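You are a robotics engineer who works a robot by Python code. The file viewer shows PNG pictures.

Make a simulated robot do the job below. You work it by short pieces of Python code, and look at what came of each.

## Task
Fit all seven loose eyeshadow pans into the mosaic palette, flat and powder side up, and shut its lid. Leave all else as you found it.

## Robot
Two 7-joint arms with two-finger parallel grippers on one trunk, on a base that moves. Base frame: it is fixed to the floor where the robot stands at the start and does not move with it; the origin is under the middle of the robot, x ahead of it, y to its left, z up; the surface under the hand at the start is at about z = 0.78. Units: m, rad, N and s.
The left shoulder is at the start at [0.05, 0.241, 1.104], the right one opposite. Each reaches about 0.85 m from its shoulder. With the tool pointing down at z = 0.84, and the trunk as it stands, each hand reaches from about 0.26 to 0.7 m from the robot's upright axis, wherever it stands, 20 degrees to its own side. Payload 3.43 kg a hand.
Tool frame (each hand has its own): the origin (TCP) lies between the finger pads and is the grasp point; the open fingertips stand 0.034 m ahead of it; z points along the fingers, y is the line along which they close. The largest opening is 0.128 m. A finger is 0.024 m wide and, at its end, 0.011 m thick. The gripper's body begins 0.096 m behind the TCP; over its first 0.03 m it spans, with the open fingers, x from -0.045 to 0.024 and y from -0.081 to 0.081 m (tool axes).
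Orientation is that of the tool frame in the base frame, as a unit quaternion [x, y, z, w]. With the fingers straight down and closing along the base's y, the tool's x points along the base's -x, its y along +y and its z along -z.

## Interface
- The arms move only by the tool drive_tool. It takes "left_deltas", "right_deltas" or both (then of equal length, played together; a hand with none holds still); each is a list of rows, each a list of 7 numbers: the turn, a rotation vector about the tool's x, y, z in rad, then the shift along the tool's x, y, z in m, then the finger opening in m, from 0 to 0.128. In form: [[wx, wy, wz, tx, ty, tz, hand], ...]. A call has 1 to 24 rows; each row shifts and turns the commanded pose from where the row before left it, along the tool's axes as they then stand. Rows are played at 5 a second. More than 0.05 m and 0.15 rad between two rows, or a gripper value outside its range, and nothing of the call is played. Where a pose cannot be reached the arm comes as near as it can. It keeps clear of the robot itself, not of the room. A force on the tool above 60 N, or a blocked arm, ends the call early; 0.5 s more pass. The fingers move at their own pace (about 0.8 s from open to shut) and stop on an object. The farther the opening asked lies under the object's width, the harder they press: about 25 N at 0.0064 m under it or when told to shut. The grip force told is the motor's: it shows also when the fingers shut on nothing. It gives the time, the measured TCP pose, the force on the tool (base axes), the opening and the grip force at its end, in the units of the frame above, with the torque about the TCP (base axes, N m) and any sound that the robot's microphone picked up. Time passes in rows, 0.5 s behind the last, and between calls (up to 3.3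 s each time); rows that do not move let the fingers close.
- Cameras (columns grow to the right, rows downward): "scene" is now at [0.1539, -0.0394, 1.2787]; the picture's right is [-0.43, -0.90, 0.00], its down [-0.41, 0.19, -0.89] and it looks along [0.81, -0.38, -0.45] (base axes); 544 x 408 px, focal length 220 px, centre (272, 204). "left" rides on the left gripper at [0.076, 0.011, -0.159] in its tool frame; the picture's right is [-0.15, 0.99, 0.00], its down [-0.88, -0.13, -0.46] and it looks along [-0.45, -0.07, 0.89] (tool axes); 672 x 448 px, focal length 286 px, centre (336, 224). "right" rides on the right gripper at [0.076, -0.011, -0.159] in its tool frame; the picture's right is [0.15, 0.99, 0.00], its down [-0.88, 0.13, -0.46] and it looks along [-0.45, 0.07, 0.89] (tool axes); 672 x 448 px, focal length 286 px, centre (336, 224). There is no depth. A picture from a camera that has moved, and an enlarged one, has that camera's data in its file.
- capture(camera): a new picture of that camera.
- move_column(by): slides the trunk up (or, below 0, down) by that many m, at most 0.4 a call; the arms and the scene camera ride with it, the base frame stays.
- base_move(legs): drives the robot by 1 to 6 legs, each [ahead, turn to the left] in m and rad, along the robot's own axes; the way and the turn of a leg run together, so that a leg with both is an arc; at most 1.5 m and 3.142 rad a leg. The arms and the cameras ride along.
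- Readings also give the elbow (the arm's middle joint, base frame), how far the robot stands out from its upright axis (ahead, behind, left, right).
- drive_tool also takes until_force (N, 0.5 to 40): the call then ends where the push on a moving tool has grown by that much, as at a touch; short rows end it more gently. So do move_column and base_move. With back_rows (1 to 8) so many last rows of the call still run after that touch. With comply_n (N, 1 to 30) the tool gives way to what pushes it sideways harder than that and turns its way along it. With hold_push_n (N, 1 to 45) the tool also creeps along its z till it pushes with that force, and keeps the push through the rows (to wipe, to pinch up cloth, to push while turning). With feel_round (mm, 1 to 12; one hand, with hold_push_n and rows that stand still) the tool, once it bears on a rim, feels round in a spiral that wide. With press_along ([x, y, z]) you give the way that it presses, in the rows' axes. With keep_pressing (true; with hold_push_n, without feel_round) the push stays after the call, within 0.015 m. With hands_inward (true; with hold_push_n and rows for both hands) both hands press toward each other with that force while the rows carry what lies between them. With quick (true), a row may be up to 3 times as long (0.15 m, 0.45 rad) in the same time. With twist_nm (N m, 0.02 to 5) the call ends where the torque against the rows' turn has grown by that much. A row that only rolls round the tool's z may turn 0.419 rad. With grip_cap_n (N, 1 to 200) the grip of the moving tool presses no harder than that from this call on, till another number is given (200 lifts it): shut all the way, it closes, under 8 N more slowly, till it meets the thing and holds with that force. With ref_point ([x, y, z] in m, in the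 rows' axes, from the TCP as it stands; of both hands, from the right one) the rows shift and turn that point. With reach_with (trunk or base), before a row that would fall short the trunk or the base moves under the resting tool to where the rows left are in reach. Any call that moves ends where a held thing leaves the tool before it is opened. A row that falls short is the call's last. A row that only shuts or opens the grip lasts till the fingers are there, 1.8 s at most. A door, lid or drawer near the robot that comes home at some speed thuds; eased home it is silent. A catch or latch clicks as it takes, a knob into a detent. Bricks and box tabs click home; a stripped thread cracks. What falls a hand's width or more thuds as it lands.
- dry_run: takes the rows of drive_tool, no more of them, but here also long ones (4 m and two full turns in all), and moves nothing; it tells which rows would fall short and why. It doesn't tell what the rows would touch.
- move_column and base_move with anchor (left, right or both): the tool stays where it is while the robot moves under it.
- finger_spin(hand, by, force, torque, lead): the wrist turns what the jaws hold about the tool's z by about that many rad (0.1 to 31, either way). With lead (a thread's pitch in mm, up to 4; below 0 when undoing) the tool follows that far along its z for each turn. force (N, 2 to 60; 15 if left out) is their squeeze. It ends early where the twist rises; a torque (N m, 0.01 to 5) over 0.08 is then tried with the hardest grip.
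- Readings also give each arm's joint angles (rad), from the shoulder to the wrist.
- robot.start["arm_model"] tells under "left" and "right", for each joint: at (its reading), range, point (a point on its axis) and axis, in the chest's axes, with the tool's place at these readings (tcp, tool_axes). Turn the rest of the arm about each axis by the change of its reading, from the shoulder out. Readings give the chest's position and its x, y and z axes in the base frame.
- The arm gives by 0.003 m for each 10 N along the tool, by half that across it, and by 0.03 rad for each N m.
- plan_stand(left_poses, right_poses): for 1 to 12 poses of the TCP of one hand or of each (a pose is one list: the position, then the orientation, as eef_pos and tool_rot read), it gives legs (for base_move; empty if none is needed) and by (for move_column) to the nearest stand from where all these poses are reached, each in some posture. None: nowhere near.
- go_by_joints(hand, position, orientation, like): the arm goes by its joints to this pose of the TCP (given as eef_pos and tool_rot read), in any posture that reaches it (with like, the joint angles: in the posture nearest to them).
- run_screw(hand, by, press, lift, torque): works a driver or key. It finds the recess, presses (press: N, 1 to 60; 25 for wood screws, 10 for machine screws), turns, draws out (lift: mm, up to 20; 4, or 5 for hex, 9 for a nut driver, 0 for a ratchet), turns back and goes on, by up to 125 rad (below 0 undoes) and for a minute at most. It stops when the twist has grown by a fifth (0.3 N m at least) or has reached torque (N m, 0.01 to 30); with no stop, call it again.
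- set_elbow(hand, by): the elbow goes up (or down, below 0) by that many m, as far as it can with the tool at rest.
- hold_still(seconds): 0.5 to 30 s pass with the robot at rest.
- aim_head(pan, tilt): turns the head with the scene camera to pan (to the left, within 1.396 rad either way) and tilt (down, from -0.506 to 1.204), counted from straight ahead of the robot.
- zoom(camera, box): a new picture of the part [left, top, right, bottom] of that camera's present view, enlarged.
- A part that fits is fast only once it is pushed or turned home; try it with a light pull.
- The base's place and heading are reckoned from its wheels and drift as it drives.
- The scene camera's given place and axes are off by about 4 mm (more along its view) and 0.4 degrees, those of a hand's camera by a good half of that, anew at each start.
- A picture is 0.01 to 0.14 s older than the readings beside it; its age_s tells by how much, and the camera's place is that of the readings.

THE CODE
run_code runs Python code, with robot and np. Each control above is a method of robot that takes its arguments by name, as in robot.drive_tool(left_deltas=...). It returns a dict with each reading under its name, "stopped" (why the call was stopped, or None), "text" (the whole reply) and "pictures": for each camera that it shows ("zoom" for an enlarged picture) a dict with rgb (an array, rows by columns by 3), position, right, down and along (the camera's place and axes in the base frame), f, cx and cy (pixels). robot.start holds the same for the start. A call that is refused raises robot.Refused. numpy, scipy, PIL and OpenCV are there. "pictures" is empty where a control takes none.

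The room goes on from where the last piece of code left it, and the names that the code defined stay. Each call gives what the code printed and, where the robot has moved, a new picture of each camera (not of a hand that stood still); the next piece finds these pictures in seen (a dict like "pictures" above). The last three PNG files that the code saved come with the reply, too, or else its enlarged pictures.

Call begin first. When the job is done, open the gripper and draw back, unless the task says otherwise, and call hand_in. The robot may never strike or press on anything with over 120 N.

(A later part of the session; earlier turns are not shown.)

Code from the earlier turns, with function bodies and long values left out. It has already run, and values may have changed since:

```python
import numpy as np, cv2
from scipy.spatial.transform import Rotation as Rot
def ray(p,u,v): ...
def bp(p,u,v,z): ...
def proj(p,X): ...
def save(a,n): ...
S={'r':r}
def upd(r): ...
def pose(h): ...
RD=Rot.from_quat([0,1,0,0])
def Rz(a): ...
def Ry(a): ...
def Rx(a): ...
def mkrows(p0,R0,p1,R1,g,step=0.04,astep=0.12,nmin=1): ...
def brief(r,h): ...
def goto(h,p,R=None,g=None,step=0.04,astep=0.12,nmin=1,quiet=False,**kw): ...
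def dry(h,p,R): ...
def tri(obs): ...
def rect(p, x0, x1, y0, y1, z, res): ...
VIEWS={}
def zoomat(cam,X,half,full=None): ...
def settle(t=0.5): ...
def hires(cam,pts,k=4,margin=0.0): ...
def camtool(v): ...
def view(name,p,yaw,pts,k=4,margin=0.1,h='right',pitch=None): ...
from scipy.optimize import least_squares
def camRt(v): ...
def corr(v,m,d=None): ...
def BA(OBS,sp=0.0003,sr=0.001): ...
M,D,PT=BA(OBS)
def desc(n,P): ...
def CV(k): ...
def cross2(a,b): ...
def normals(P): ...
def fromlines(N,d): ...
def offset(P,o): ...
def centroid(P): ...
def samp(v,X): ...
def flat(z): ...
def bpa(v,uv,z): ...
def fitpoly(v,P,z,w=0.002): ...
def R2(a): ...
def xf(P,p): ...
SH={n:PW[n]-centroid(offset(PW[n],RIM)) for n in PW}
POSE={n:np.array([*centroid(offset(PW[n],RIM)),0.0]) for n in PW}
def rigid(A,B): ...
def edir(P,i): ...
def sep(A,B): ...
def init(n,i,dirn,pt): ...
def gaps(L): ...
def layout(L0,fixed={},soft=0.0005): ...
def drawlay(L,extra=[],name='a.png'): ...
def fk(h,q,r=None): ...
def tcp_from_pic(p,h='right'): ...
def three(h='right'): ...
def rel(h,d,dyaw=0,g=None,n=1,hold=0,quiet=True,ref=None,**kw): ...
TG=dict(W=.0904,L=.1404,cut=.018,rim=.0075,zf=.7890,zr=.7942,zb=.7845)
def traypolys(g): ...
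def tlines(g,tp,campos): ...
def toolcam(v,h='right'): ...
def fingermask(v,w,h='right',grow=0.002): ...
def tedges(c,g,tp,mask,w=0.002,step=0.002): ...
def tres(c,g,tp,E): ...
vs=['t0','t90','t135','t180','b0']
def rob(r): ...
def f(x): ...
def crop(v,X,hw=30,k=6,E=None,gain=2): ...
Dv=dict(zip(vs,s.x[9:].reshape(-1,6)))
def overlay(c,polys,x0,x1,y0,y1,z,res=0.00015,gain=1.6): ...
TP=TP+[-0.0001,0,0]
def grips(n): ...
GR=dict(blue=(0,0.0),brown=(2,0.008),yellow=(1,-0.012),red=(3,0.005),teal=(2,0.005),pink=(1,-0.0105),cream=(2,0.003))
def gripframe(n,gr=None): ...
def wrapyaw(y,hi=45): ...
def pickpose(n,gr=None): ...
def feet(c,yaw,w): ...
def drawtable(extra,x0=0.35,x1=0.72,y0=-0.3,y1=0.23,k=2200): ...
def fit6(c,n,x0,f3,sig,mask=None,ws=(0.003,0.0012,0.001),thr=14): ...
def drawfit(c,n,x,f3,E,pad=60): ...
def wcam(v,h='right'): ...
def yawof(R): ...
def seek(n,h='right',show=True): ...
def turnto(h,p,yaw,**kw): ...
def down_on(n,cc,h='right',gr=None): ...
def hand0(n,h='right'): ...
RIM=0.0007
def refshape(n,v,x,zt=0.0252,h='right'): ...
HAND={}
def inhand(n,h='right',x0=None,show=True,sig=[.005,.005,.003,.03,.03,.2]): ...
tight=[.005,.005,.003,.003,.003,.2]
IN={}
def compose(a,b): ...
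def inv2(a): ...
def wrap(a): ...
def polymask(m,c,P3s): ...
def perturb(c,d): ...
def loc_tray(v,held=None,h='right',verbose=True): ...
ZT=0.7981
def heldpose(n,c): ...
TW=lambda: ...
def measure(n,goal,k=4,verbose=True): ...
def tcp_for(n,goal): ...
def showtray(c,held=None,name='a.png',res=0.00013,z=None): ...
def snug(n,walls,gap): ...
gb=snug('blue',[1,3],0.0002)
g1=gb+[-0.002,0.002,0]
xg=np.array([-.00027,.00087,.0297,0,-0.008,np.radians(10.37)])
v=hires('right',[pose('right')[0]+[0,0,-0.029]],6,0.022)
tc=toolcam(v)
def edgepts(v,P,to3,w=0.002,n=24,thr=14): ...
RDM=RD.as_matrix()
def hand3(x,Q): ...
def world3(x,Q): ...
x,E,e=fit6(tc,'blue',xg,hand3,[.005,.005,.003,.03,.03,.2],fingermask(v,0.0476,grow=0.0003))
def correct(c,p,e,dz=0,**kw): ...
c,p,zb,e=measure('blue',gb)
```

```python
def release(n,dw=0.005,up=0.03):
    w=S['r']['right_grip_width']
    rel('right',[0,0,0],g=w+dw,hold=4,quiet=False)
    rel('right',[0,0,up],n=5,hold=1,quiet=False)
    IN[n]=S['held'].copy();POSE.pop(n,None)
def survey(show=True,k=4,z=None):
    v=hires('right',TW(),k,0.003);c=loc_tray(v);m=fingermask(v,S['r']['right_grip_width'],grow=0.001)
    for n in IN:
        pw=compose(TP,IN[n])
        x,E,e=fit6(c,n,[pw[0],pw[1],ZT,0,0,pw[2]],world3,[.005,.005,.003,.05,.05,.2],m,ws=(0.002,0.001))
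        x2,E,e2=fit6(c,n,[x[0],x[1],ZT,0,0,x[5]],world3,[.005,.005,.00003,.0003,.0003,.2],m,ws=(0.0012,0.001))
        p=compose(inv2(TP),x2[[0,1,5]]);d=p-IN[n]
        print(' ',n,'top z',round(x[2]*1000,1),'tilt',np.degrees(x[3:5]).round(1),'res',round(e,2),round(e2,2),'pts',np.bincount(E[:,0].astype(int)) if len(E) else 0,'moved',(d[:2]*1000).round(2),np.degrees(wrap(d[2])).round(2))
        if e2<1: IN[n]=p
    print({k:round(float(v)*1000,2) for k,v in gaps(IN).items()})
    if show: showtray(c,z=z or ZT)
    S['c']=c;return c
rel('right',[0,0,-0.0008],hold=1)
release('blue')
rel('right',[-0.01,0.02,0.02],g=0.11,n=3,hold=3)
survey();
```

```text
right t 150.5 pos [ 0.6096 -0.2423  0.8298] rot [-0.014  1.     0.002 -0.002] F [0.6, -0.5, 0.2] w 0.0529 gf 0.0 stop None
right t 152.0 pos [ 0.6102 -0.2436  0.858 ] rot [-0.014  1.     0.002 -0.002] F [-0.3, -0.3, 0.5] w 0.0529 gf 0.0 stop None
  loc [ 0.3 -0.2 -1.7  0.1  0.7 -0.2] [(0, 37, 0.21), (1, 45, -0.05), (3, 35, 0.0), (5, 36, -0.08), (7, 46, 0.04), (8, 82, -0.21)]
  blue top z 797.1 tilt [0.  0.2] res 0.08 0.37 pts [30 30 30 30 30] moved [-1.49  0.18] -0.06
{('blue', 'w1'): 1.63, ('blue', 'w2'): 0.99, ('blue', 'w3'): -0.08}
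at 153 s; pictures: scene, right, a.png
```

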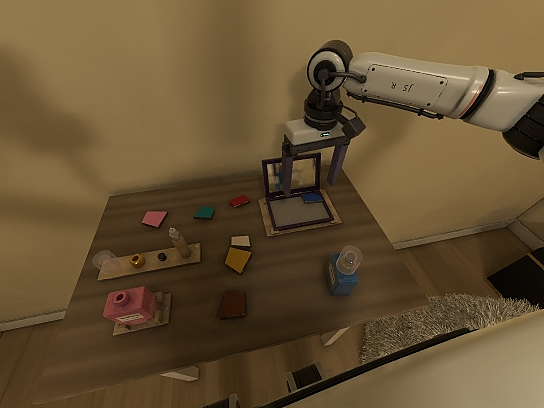

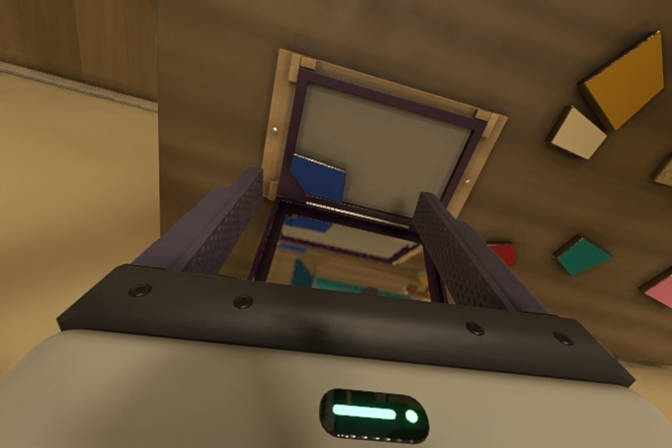

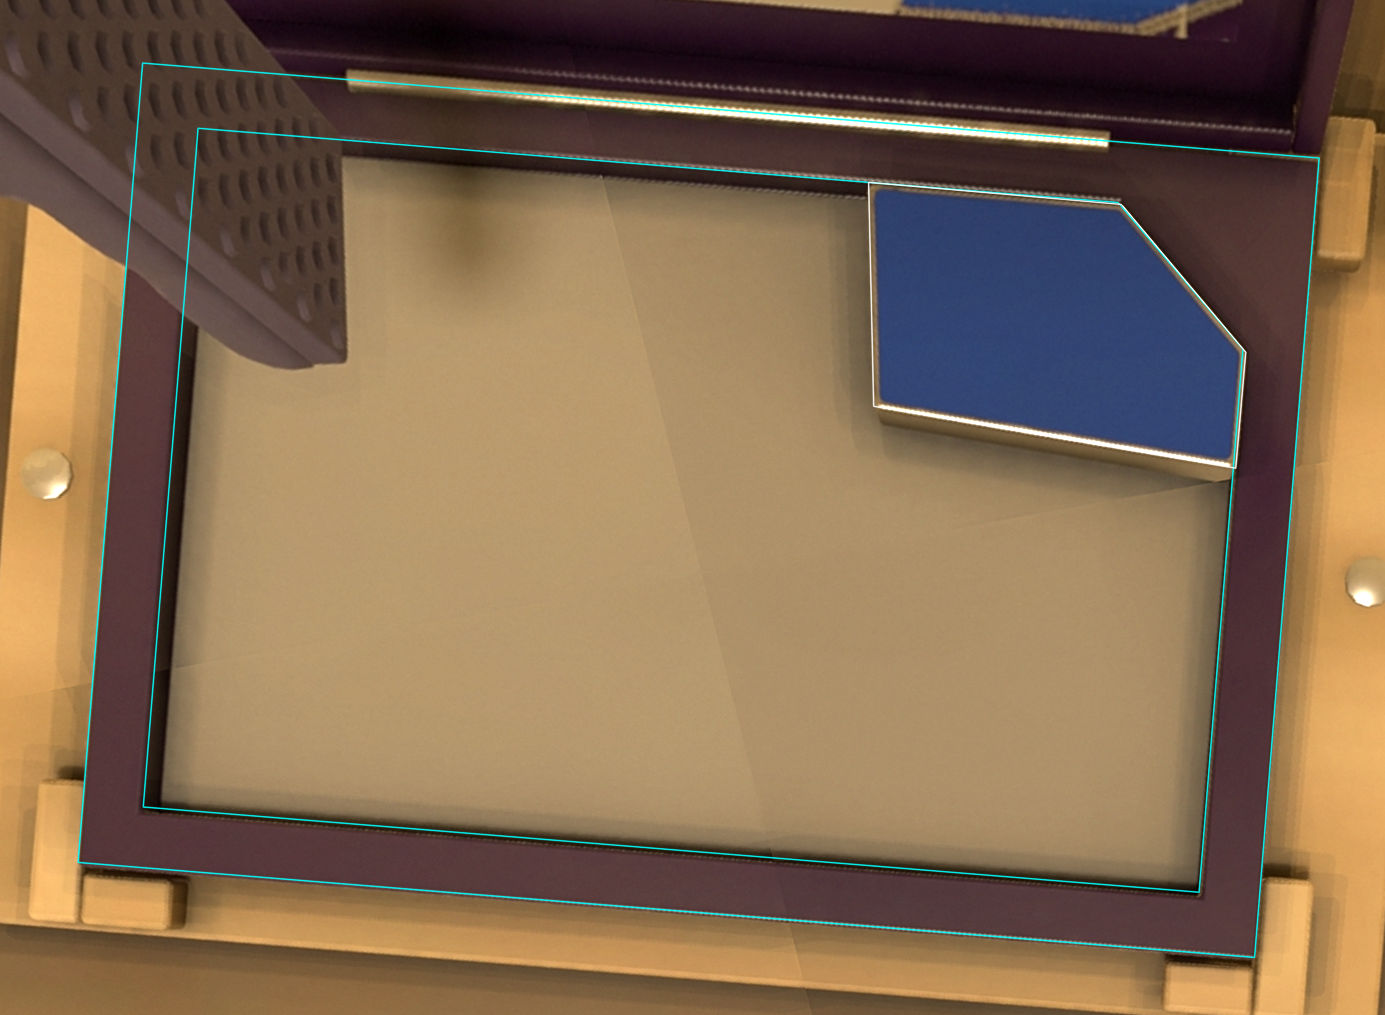

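```python
ZT=0.7971;ZF=0.7881
def measure(n,goal,k=4,verbose=True):
    v=hires('right',TW(),k,0.003);c=loc_tray(v,n,verbose=verbose)
    p,zb=heldpose(n,c);e=goal-p;e[2]=wrap(e[2])
    L=dict(IN);L[n]=p
    print('  %s err to goal mm'%n,(e[:2]*1000).round(2),'deg',np.degrees(e[2]).round(2),'bottom above floor',round((zb-ZF)*1000,2),'tcp',(c['tcp']*1000).round(1),{(k[0] if k[1]==n else k[1]):round(float(v)*1000,2) for k,v in gaps(L).items() if n in k})
    S['c']=c;S['held']=p;return c,p,zb-ZF,e
def chk(r):
    if r['stopped']: raise RuntimeError(r['stopped'])
    return r
def hover(n,zsafe=0.95,margin=0.012,gr=None,h='right'):
    c,yaw,w=pickpose(n,gr)
    p0=pose(h)[0]
    if p0[2]<zsafe-0.005: chk(rel(h,[0,0,zsafe-p0[2]],n=3))
    turnto(h,[*c,zsafe],yaw,g=w+margin)
    turnto(h,[*c,0.842],yaw,step=0.02);settle()
    return seek(n,h)
def grab(n,cc,gr=None,rise=0.004,cap=12,refit=True):
    r=down_on(n,cc,gr=gr)
    if not r['stopped'] or pose('right')[0][2]>0.817: raise RuntimeError('no table touch')
    x0=hand0(n);p,R=pose('right');v=hires('right',[p+R.apply(x0[:3])],6,0.024)
    x,E,e=fit6(toolcam(v),n,x0,hand3,[.005,.005,.003,.002,.002,.2],fingermask(v,S['r']['right_grip_width'],grow=0.0005))
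    print('on table',(x[:3]*1000).round(2),np.degrees(x[3:]).round(2),e,np.bincount(E[:,0].astype(int)))
    if refit: refshape(n,v,x,0.0251)
    x=inhand(n,x0=x,sig=tight,show=False)
    c,yaw,w=gripframe(n,gr or GR[n]);q=hand3(x,c[None])[0];print('  grip centre in tool',(q*1000).round(1),'yaw off',np.degrees(wrap(x[5]+yaw)).round(1))
    d=R.apply([q[0],q[1],0]);d[2]=rise
    rel('right',d,dyaw=np.degrees(wrap(x[5]+yaw)),n=2,hold=2)
    x0=np.array([*(x[:2]-q[:2]),x[2]+rise,0,0,-yaw]);x=inhand(n,x0=x0,sig=tight,show=False)
    if abs(x[2]-0.0251-rise)>0.0007:
        rel('right',[0,0,0.0251+rise-x[2]],hold=2);x=inhand(n,sig=tight,show=False)
    rel('right',[0,0,0],g=0.0,hold=6,grip_cap_n=cap,quiet=False);inhand(n,show=False)
    chk(rel('right',[0,0,0.006],n=3,hold=2));settle(1.5);return inhand(n)
cc=hover('red')
```

```text
right t 156.0 pos [ 0.6648 -0.05    0.9488] rot [-0.229  0.973  0.     0.002] F [0.9, -0.8, -0.5] w 0.0797 gf 0.1 stop None
right t 158.0 pos [ 0.6713 -0.0486  0.8421] rot [-0.229  0.973  0.001 -0.004] F [-0.1, 0.5, 0.6] w 0.0588 gf 0.0 stop None
red at [663.6 -51.3 788.4] [ 0.    0.02 -0.07] pts [30 28 30 28] res 0.1 tcp [670.9 -48.5 841.4]
at 159 s; pictures: scene, right, a.png
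```

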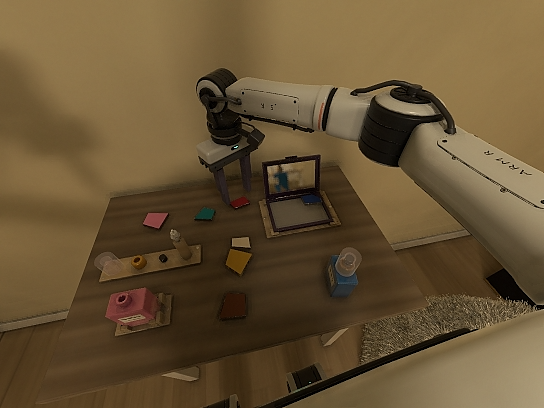

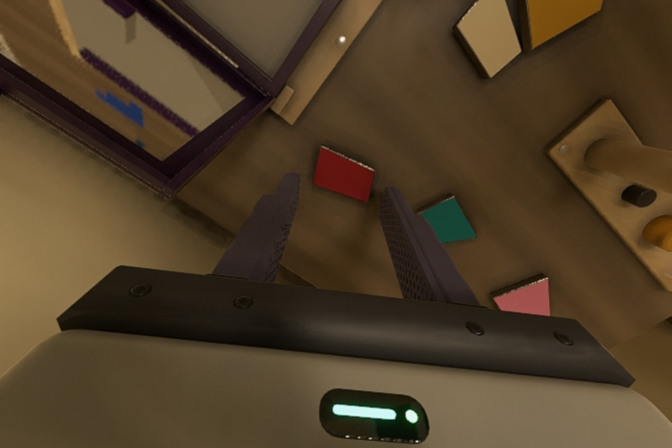

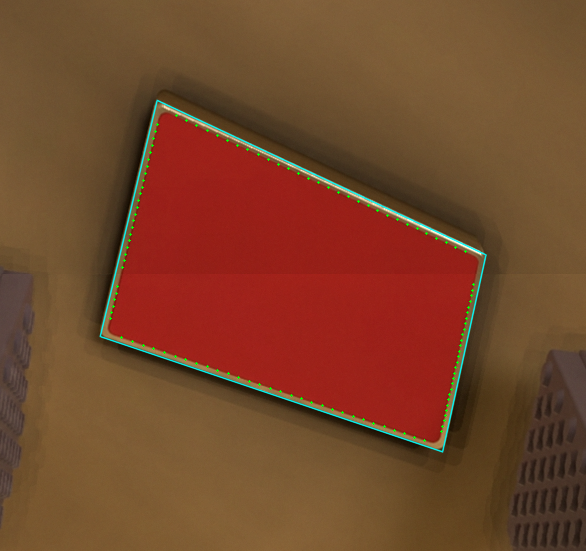

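```python
grab('red',cc)
```

```text
right t 162.8 pos [ 0.669  -0.0504  0.8141] rot [-0.229  0.973  0.    -0.004] F [-0.3, -0.6, -0.2] w 0.0588 gf 0.0 stop stopped in row 13 (right hand): the force on the tool changed by as much as was asked; the commanded pose now lies on the row's line, as far along as the tool got
on table [ 5.17  0.14 25.62] [ -0.    -0.02 -26.56] 0.17145200354717138 [30 28 30 28]
shape change mm [[0.05, -0.04], [-0.11, 0.15], [-0.0, -0.01], [0.06, -0.09]]
red area -1210 <0: 78.7> 45.9 <1: 95.2> 29.4 <2: 79.5> 43.7 <3: 106.6> 25.7
red in hand [ 5.36  0.1  25.1 ] [  0.    -0.01 -26.55] pts [30 28 30 28] res 0.12 w 0.0588 0.0
  grip centre in tool [ 0.4 -0.1 25.1] yaw off 0.1
red in hand [ 6.41  0.02 28.88] [  0.     0.02 -26.53] pts [30 28 30 28] res 0.1 w 0.0588 0.1
right t 166.9 pos [ 0.671  -0.0496  0.8183] rot [-0.229  0.973  0.001 -0.004] F [0.0, 0.1, 0.6] w 0.0456 gf 12.0 stop None
red in hand [ 6.45 -0.33 28.98] [ -0.28  -0.06 -26.42] pts [27 23 30] res 0.08 w 0.0456 12.0
red in hand [ 6.44 -0.34 29.03] [ -0.4   -0.12 -26.39] pts [27 23 30] res 0.08 w 0.0456 12.2
at 170 s; pictures: scene, right, a.png
```

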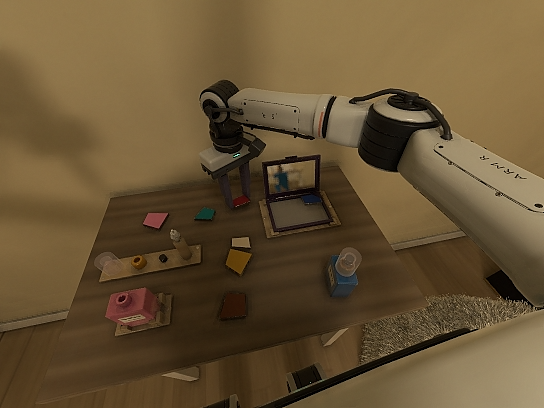

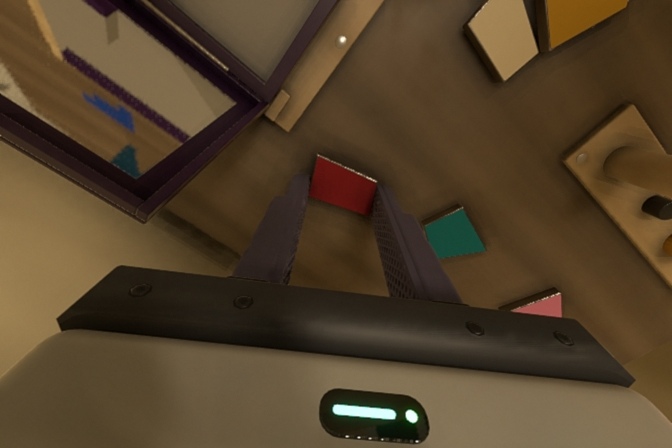

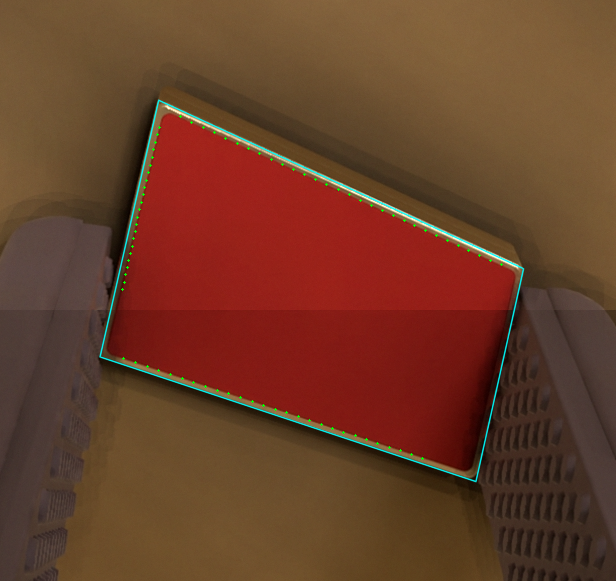

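```python
def carry(n,goal,via=None,z=0.846):
    t,yaw=tcp_for(n,goal)
    chk(rel('right',[0,0,z-pose('right')[0][2]],n=4))
    if via is not None: chk(goto('right',[*via,z],step=0.012,quiet=True))
    turnto('right',[*(pose('right')[0][:2]),z],yaw,astep=0.10)
    chk(goto('right',[*t,z],Rz(yaw)*RD,step=0.012));settle()
    inhand(n,show=False,sig=[.002,.002,.001,.03,.03,.1])
    return measure(n,goal)
gr_=snug('red',[3],0.0003);g1=gr_+[-0.0105,0.0015,0]
c,p,zb,e=carry('red',g1,via=[0.585,-0.04])
correct(c,p,e,dz=0.011-zb,n=3,hold=2);c,p,zb,e=measure('red',g1)
showtray(c,'red')
```

```text
right t 174.2 pos [ 0.5859 -0.0401  0.8455] rot [-0.011  1.    -0.003  0.002] F [-0.1, -0.2, 0.0] w 0.0456 gf 11.5 stop None
right t 178.1 pos [ 0.5756 -0.2388  0.8468] rot [-0.011  1.    -0.001 -0.002] F [0.2, 0.4, -0.2] w 0.0456 gf 12.2 stop None
red in hand [ 6.43 -0.37 29.06] [ -0.17   0.01 -26.45] pts [30 23 30] res 0.07 w 0.0456 12.0
  loc [ 0.2  0.1 -0.1 -0.4  0.6 -0.3] [(0, 45, 0.24), (3, 12, -0.03), (5, 45, -0.16), (7, 15, 0.08), (8, 67, 0.03)]
  red err to goal mm [ 2.5  -1.16] deg -0.07 bottom above floor 19.99 tcp [ 574.7 -237.9  846.1] {'w3': 2.93}
  loc [-0.1  0.6  0.1 -1.2  0.6 -1.2] [(0, 48, 0.26), (1, 2, -0.63), (3, 9, 0.01), (5, 47, -0.15), (7, 15, 0.1), (8, 64, -0.01)]
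  red err to goal mm [-1.19  0.19] deg -0.08 bottom above floor 10.34 tcp [ 578.1 -239.8  836.5] {'w3': 1.59}
at 180 s; pictures: scene, right, a.png
```

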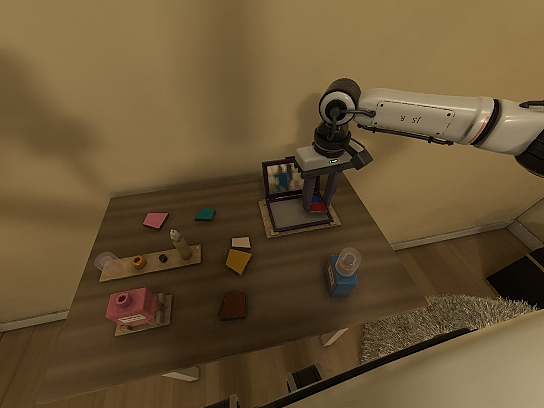

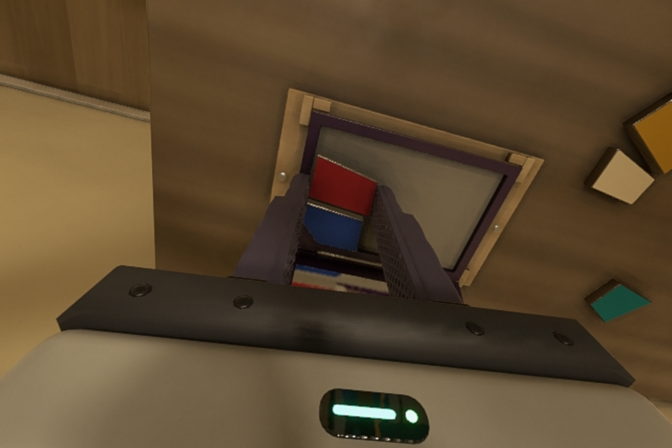

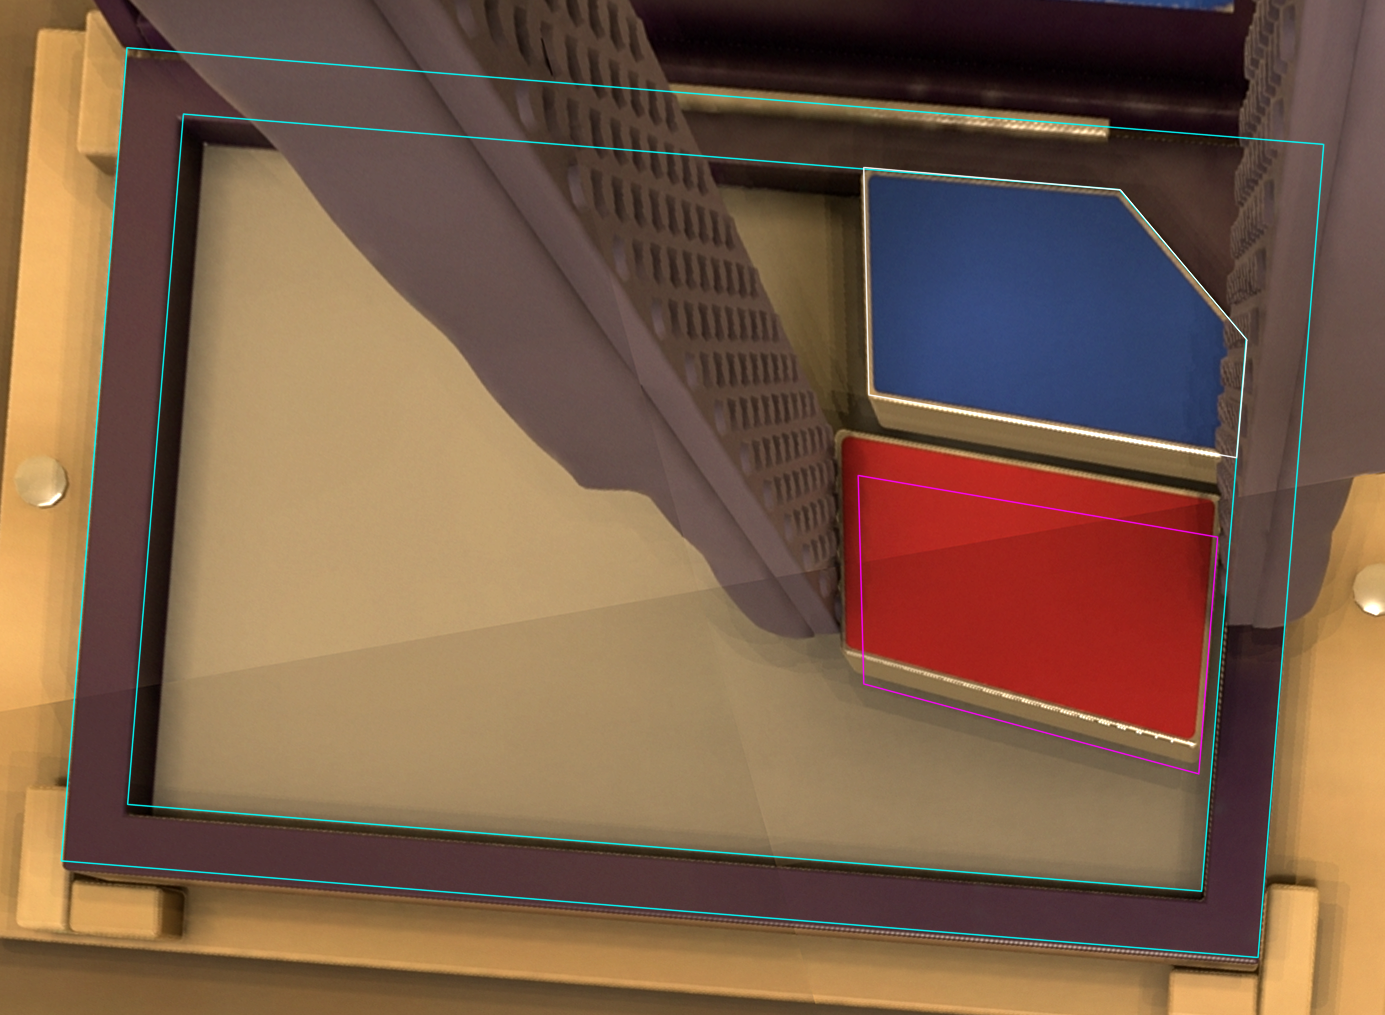

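```python
BOARD=np.array([PT[k][:2] for k in ('BNL','BFL','BFR','BNR')]);ZB=0.7842
def tlines(g,tp,campos):
    I,O=[xf(P,tp) for P in traypolys(g)];out=[]
    for i,N in enumerate(normals(I)):
        s=(campos[:2]-I[i])@N
        out.append((I[i],I[(i+1)%5],N,g['zf'] if s<0 else g['zr']-0.0003,'skip' if (i==4 and s<0.04) else 'in'))
    for i,N in enumerate(normals(O)):
        out.append((O[i],O[(i+1)%4],N,g['zr'],'out' if (i!=1 and (campos[:2]-O[i])@N<0.003) else 'skip'))
    B=g.get('board',BOARD)
    for i,N in enumerate(normals(B)):
        out.append((B[i],B[(i+1)%4],N,ZB,'brd' if i!=1 else 'skip'))
    return out
def tedges(c,g,tp,mask,w=0.002,step=0.002):
    out=[];s=np.arange(-w,w,0.00005)
    for li,(a,b,N,z,kind) in enumerate(tlines(g,tp,c['position'])):
        if kind=='skip': continue
        L=np.linalg.norm(b-a);m={'in':0.003,'out':0.017,'brd':0.004}[kind];t_=(b-a)/L*0.0004
        for t in np.arange(m,L-m,step):
            Q=a+(b-a)*t/L+s[:,None]*N*(-1 if kind=='out' else 1)
            col,uv=samp(c,flat(z)(np.stack([Q-t_,Q,Q+t_])));col=col.mean(0);uv=uv[1]
            if np.isnan(col).any(): continue
            ij=np.floor(uv).astype(int)
            if mask[ij[:,1],ij[:,0]].any(): continue
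            if np.any(np.abs((uv[:,1]+3)%448-5)<5) and c['rgb'].shape[0]>448: continue
            if np.any(np.abs((uv[:,0]+3)%672-3)<3): continue
            gch=col[:,1];sm=np.convolve(gch,np.ones(5)/5,'same');gr=sm[3:-9]-sm[9:-3]
            if gr.max()<7: continue
            k=np.argmax(gr>0.6*gr.max());k=k+np.argmax(gr[k:k+8])
            if k<1 or k>len(gr)-2: continue
            ch=col[max(k-4,0)]
            if ch[1]<0.62*ch[0]-6 or ch[1]>ch[0]: continue
            lo,hi=max(k-4,0),min(k+5,len(gr));ww=np.maximum(gr[lo:hi]-0.5*gr[k],0)
            out.append((li,*((uv[lo+6:hi+6]*ww[:,None]).sum(0)/ww.sum())))
    return np.array(out)
# board edges from the earlier views
acc={9:[],11:[],12:[]}
for k in vs:
    c=corr(VIEWS[k],M,Dv[k]);E=tedges(c,TG,TP,fingermask(VIEWS[k],0.128),0.002);r=tres(c,TG,TP,E)*1000
    print(k,[(int(i),int((E[:,0]==i).sum()),round(float(np.median(r[E[:,0]==i])),2)) for i in np.unique(E[:,0])])
    for i in acc:
        if (E[:,0]==i).sum()>10: acc[i].append(bpa(c,E[E[:,0]==i,1:],ZB)[:,:2])
N=normals(xf(traypolys(TG)[1],TP));d=(N*BOARD).sum(1)
for i in acc:
    Q=np.vstack(acc[i]);d[i-9]=np.median(Q@N[i-9]);t=np.array([-N[i-9][1],N[i-9][0]]);print(i,[round(float(np.median(q@N[i-9])-d[i-9])*1000,2) for q in acc[i]],np.polyfit(Q@t,Q@N[i-9],1)[0])
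BOARD=fromlines(N,d);print(xf(BOARD,inv2(TP))*1000)
def loc_tray(v,held=None,h='right',verbose=True):
    c0=wcam(v,h);m=fingermask(v,S['r'][h+'_grip_width'],h,0.001)
    if held:
        O=offset(SH[held],RIM+0.001);polymask(m,toolcam(v,h),[hand3(HAND[held],O),hand3(HAND[held]+[0,0,.009,0,0,0],O)])
    d=np.zeros(6)
    for w in (0.0025,0.0012):
        c=perturb(c0,d);mm=m.copy()
        for n in IN:
            O=xf(offset(SH[n],RIM+0.0012),compose(TP,IN[n]));polymask(mm,c,[flat(ZF)(O),flat(ZT)(O)])
        E=tedges(c,TG,TP,mm,w,0.0015)
        f=lambda d:np.concatenate([rob(tres(perturb(c0,d),TG,TP,E)/0.0001)*0.25,d[:3]/0.001,d[3:]/0.0007])
        d=least_squares(f,d,x_scale=0.001).x
    c=perturb(c0,d);r=tres(c,TG,TP,E)*1000;c['E']=E;c['mask']=m
    if verbose: print('  loc',(d*1000).round(1),[(int(i),int((E[:,0]==i).sum()),round(float(np.median(r[E[:,0]==i])),2)) for i in np.unique(E[:,0])])
    return c
c,p,zb,e=measure('red',g1);showtray(c,'red')
```

```text
t0 [(0, 40, 0.21), (1, 57, -0.17), (2, 10, -0.2), (3, 32, 0.1), (5, 35, 0.04), (7, 34, 0.12), (9, 56, 0.26), (11, 56, 0.51), (12, 92, 0.04)]
t90 [(0, 41, 0.01), (1, 47, -0.06), (2, 10, 0.14), (3, 34, 0.15), (5, 34, 0.05), (7, 36, -0.0), (8, 60, 0.01), (9, 33, 0.05), (11, 58, 0.54), (12, 88, -0.5)]
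t135 [(0, 42, -0.02), (1, 51, -0.09), (2, 10, 0.04), (3, 31, 0.15), (5, 36, 0.07), (7, 34, -0.03), (8, 58, 0.02), (9, 58, -0.06), (11, 55, 0.6), (12, 90, -0.49)]
t180 [(0, 40, 0.04), (1, 44, -0.1), (2, 10, -0.78), (3, 34, 0.13), (5, 34, 0.06), (7, 36, 0.06), (8, 36, 1.13), (9, 36, -0.05), (11, 58, 0.56), (12, 69, 0.7)]
b0 [(0, 14, 0.14), (1, 57, 0.06), (2, 6, -0.05), (3, 34, -0.01), (4, 64, -0.27), (5, 10, -0.14), (7, 35, 0.06), (9, 24, 0.21), (11, 56, 0.36), (12, 92, -0.54)]
9 [0.2, 0.03, -0.11, -0.07, 0.11] 0.00016164761515691754
11 [-0.03, 0.0, 0.06, 0.02, -0.18] 0.0004043573678360628
12 [0.48, -0.06, -0.05, 1.15, -0.1] 0.0005599373659324167
[[ -16.766    26.8462]
 [ 105.665    26.8462]
 [ 105.665  -166.9238]
 [ -16.766  -166.9238]]
  loc [-1.3  0.7 -0.6 -0.2  0.6 -1.2] [(0, 48, -0.06), (1, 9, 0.16), (3, 10, 0.24), (5, 46, -0.47), (7, 16, 0.32), (9, 73, 0.2), (11, 43, -0.08), (12, 122, 0.01)]
  red err to goal mm [-2.2   0.41] deg -0.04 bottom above floor 10.36 tcp [ 579.1 -240.1  836.5] {'w3': 1.38}
at 180 s; pictures: a.png
```

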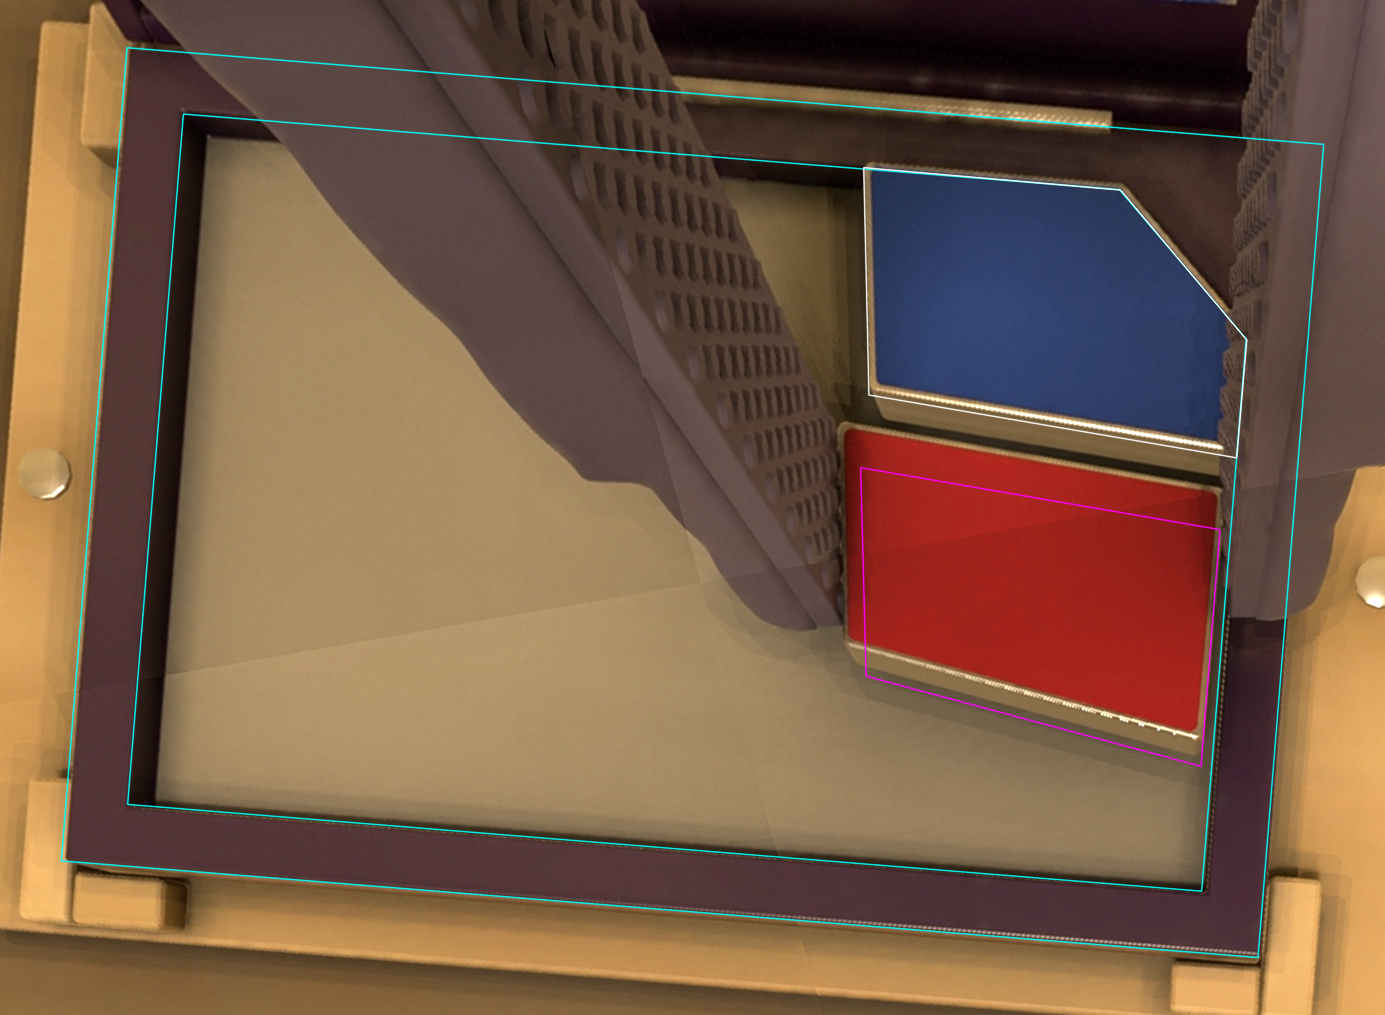

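```python
g1=gr_+[-0.0115,0.0008,0]
c,p,zb,e=measure('red',g1,verbose=False)
correct(c,p,e,n=2,hold=2);c,p,zb,e=measure('red',g1,verbose=False)
r=rel('right',[0,0,0.0027-zb],n=6,hold=2,until_force=2.0,quiet=False);c,p,zb,e=measure('red',g1)
if zb<0.004 and not r['stopped']:
    release('red');rel('right',[0.02,0.02,0.02],g=0.11,n=3,hold=3);survey()
else: showtray(c,'red')
```

```text
red err to goal mm [-3.2  -0.29] deg -0.04 bottom above floor 10.37 tcp [ 579.1 -240.1  836.5] {'w3': 1.38}
  red err to goal mm [1.3  0.42] deg 0.0 bottom above floor 10.38 tcp [ 574.6 -240.4  836.5] {'w3': 0.68}
right t 182.3 pos [ 0.5745 -0.2395  0.8291] rot [-0.011  1.     0.003 -0.001] F [-0.5, 0.6, -0.3] w 0.0456 gf 11.7 stop None
  loc [-0.7  0.3 -1.1  0.4  0.6  0.1] [(0, 45, -0.06), (1, 11, 0.16), (3, 6, 0.23), (5, 47, -0.49), (7, 12, 0.3), (9, 70, 0.17), (11, 38, -0.08), (12, 121, 0.04)]
  red err to goal mm [ 0.75 -0.55] deg -0.1 bottom above floor 3.42 tcp [ 575.3 -239.5  829.6] {'w3': 1.62}
right t 183.9 pos [ 0.5745 -0.2395  0.8291] rot [-0.011  1.     0.003 -0.001] F [0.8, -0.1, 0.0] w 0.052 gf 0.2 stop None
right t 185.4 pos [ 0.5767 -0.2398  0.8572] rot [-0.011  1.     0.003  0.   ] F [0.2, -0.4, -0.4] w 0.0509 gf 0.1 stop None
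  loc [-0.7  0.4  0.4 -0.1  0.1  0.2] [(0, 29, -0.07), (1, 49, 0.11), (3, 9, 0.1), (5, 29, -0.38), (7, 47, 0.1), (9, 50, 0.08), (11, 52, -0.24), (12, 121, 0.01)]
  blue top z 796.8 tilt [-0.   0.3] res 0.08 0.16 pts [30 30 30 30 30] moved [ 0.61 -0.09] 0.11
  red top z 797.6 tilt [-0.6  1.2] res 0.08 0.18 pts [22 30 30 27] moved [0.19 0.18] 0.14
{('blue', 'w1'): 1.07, ('blue', 'w2'): 0.5, ('blue', 'w3'): -0.18, ('red', 'w3'): 1.75}
at 187 s; pictures: scene, right, a.png
```

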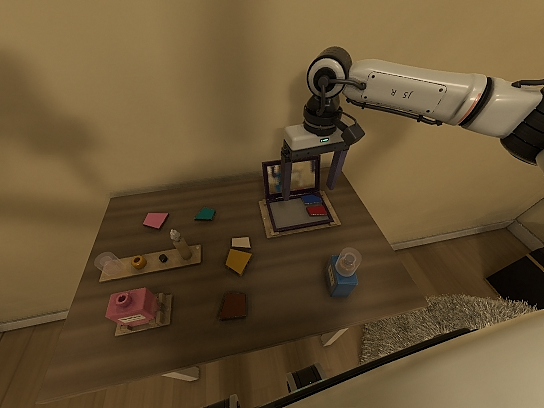

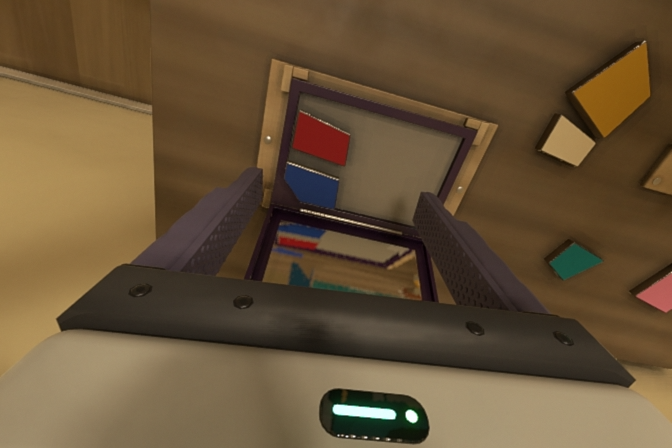

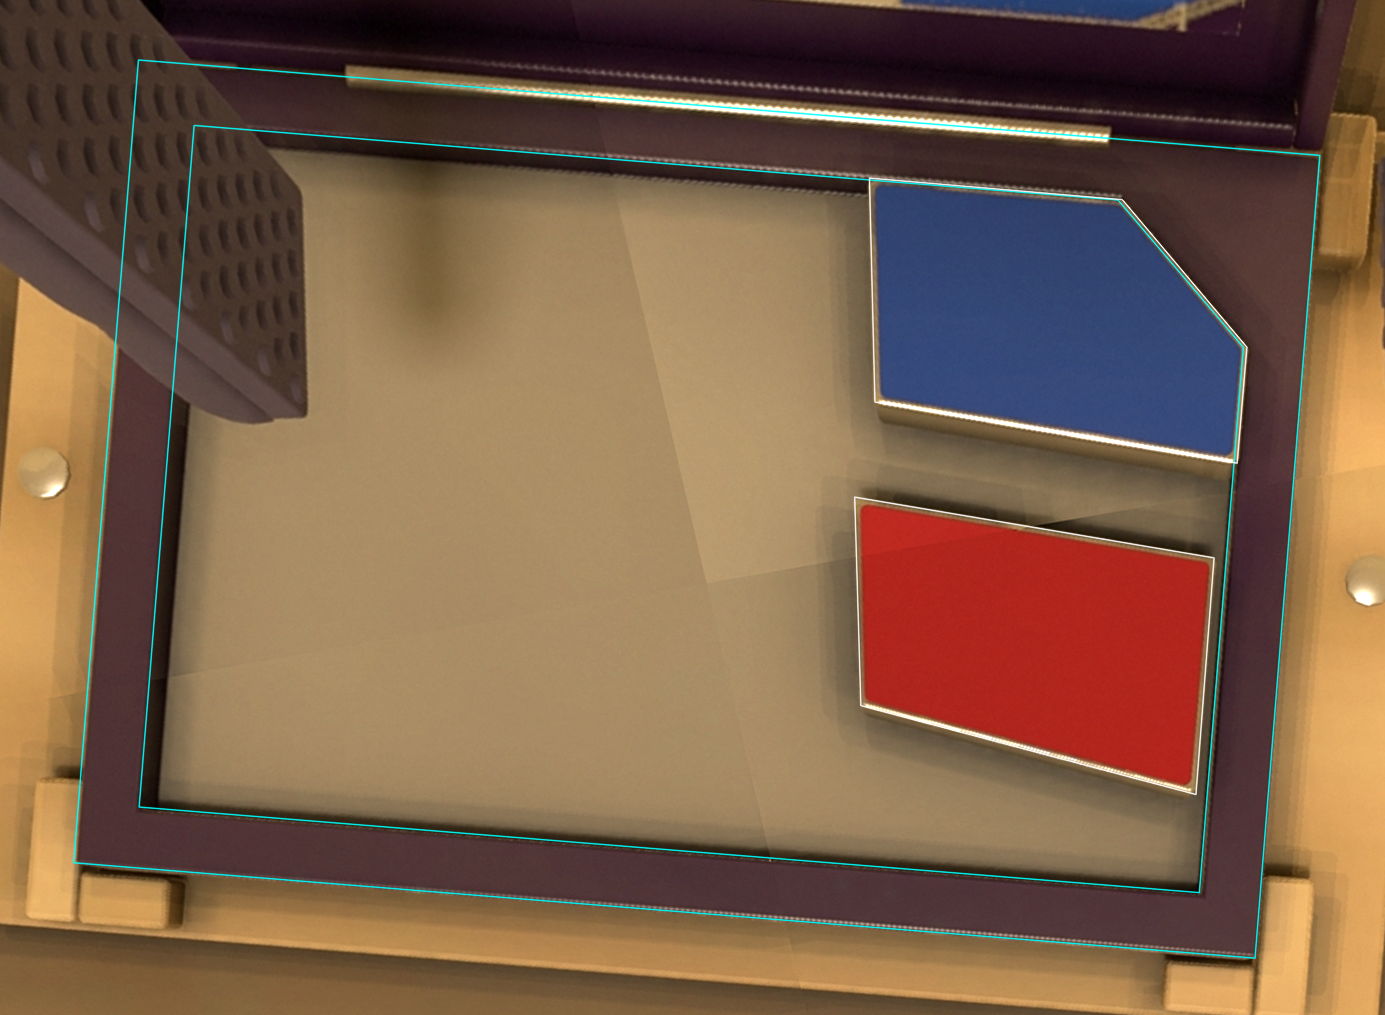

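```python
def edgeinfo(n,i):
    O=xf(offset(SH[n],RIM),IN[n]);return O[i],O[(i+1)%len(O)],normals(O)[i]
def locate(verbose=False):
    v=hires('right',TW(),4,0.003);c=loc_tray(v,verbose=verbose);S['c']=c;return c
def push_setup(pt,nrm,w,side=1,back=0.002,z=0.838):
    """pt, nrm (outward normal of the pushed side) in the tray frame; the finger on tool side*y leads with its back"""
    P=xf(np.array([pt]),TP)[0];N=R2(TP[2])@nrm
    yaw=wrapyaw(np.degrees(np.arctan2(-N[1],-N[0]))-90*side,60)
    t=P+N*(back+0.011+w/2)
    if pose('right')[0][2]<0.85: chk(rel('right',[0,0,0.855-pose('right')[0][2]],n=2))
    turnto('right',[*t,0.86],yaw,g=w,step=0.025);goto('right',[*t,z],Rz(yaw)*RD,step=0.01,quiet=True);settle()
    c=locate(True);print('tcp',c['tcp']*1000,'aim',t*1000,'yaw',yawof(c['R']),yaw)
    S['push']=(t,N,yaw,w);return c
def showfeet(c,name='a.png',z=None):
    F=feet(c['tcp'][:2],yawof(c['R']),S['r']['right_grip_width'])
    I,O=[xf(P,TP) for P in traypolys(TG)];pol=[(I,TG['zr'],(0,255,255)),(O,TG['zr'],(0,255,255))]+[(f_,0.794,(0,255,0)) for f_ in F]
    for n in IN: pol.append((xf(offset(SH[n],RIM),compose(TP,IN[n])),ZT,(255,255,255)))
    save(overlay(c,pol,0.490,0.652,-0.285,-0.105,0.794,0.00018),name)
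a,b,N=edgeinfo('red',2);pt=a+(b-a)*0.58;print(a,b,N,pt)
c=push_setup(pt,N,0.04,1,back=0.0015);showfeet(c)
```

```text
[ 0.0125 -0.1383] [ 0.0205 -0.0939] [-0.984  0.178] [ 0.0171 -0.1125]
right t 190.6 pos [ 0.5237 -0.2289  0.8598] rot [ 0.794  0.608 -0.001 -0.001] F [0.3, 0.4, 0.4] w 0.0421 gf 0.1 stop None
  loc [-0.7 -0.  -0.2  1.5  0.1 -0.6] [(0, 55, -0.04), (1, 56, 0.11), (7, 11, -0.23), (11, 33, -0.03), (12, 113, 0.05)]
tcp [ 524.8396 -225.653   840.2361] aim [ 524.0111 -226.8642] yaw -104.95351545092569 -104.87031208750602
at 192 s; pictures: scene, right, a.png
```

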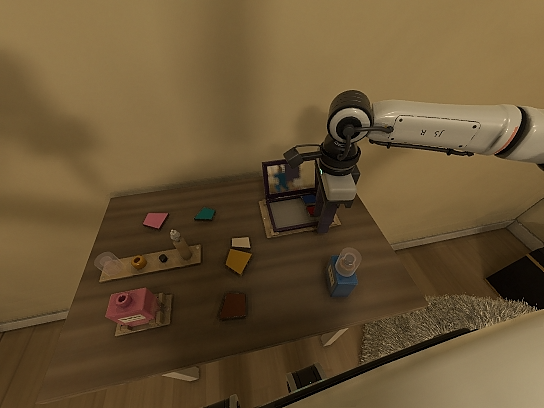

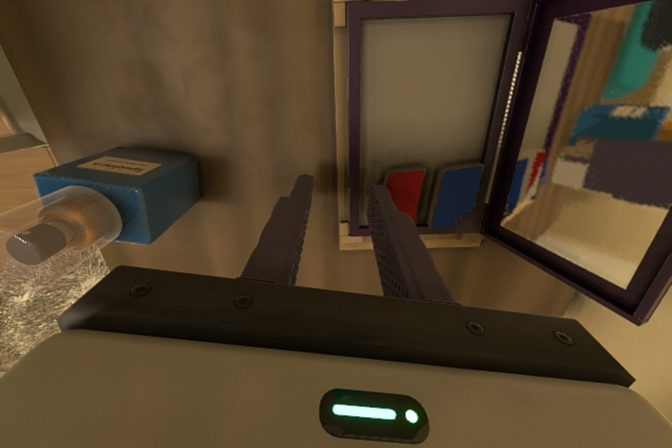

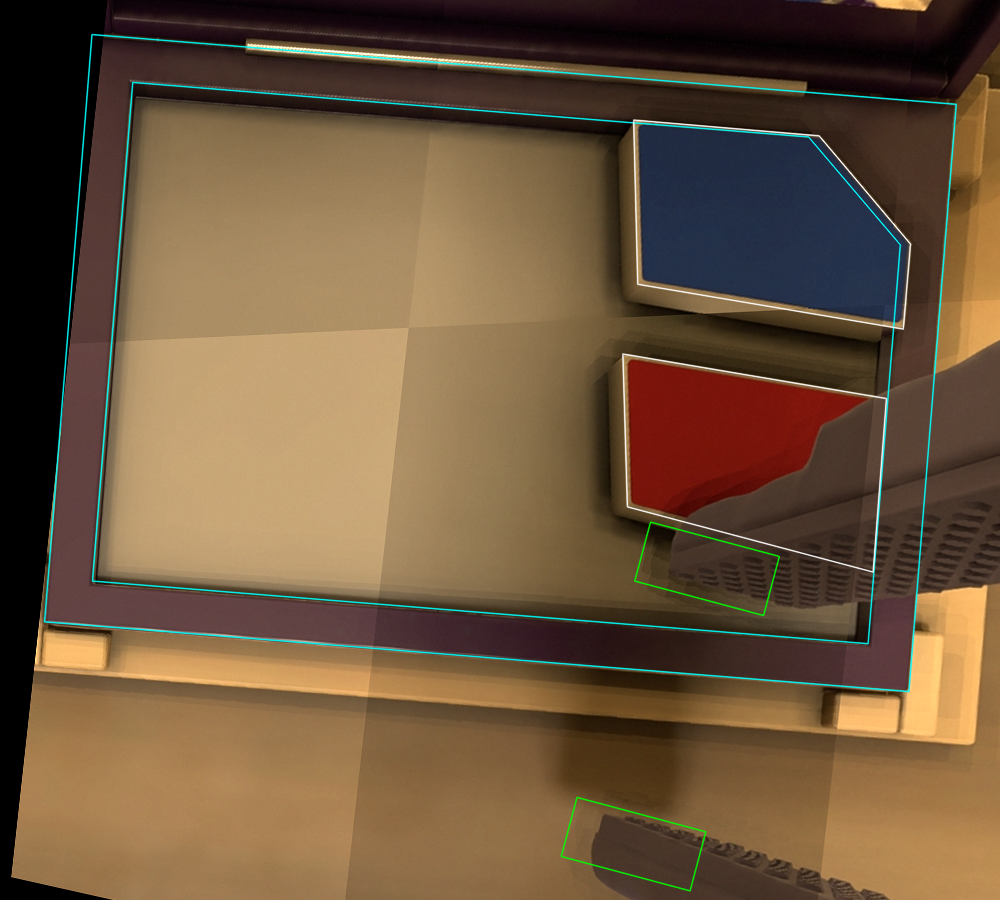

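```python
t,N,yaw,w=S['push']
d=t+N*0.0005-c['tcp'][:2]
rel('right',[*d,-0.005],n=2,hold=1)
r=chk(rel('right',[0,0,0.8255-c['tcp'][2]+0.005],n=6,hold=1,until_force=2.0,quiet=False))
c=locate();print(c['tcp']*1000)
dirn=R2(np.radians(-8))@(-N)
r=rel('right',[*(dirn*0.018),0],n=14,until_force=3.0,quiet=False)
c=locate();print(c['tcp']*1000)
rel('right',[*(N*0.003),0],hold=1)
rel('right',[0,0,0.035],n=3)
IN['red']=gr_.copy();IN['blue']=gb.copy()
goto('right',[0.585,-0.205,0.88],Rz(yaw)*RD,g=0.128);settle();survey();
```

```text
right t 194.8 pos [ 0.5233 -0.2271  0.8248] rot [0.793 0.609 0.001 0.001] F [-0.2, -0.6, -0.6] w 0.0403 gf 0.0 stop None
[ 524.5202 -226.3169  824.9342]
right t 198.3 pos [ 0.5379 -0.2322  0.8253] rot [0.793 0.609 0.001 0.   ] F [-1.1, 0.6, -0.5] w 0.0402 gf 0.0 stop stopped in row 14 (right hand): the force on the tool changed by as much as was asked; the commanded pose now lies on the row's line, as far along as the tool got
[ 538.6054 -233.2355  823.6476]
right t 200.8 pos [ 0.585  -0.2053  0.8794] rot [ 0.791  0.612 -0.002  0.   ] F [-0.2, 0.3, 0.2] w 0.1278 gf 0.2 stop None
  loc [-1.  -1.1  0.6  1.1  0.9  0.3] [(0, 56, -0.09), (1, 55, 0.14), (3, 14, 0.25), (5, 48, -0.01), (7, 48, -0.07), (8, 81, -0.26), (11, 77, -0.04), (12, 122, 0.27)]
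  blue top z 796.6 tilt [-0.7  0.1] res 0.11 0.17 pts [30 30 30 30 30] moved [ 0.76 -0.45] 0.3
  red top z 795.4 tilt [-1.1 -0.5] res 0.14 0.36 pts [30 30 30 30] moved [ 1.82 -0.92] 0.74
{('blue', 'w1'): -0.6, ('blue', 'w2'): -0.85, ('blue', 'w3'): -0.33, ('blue', 'red'): 0.37, ('red', 'w3'): -0.86}
at 201 s; pictures: scene, right, a.png
```

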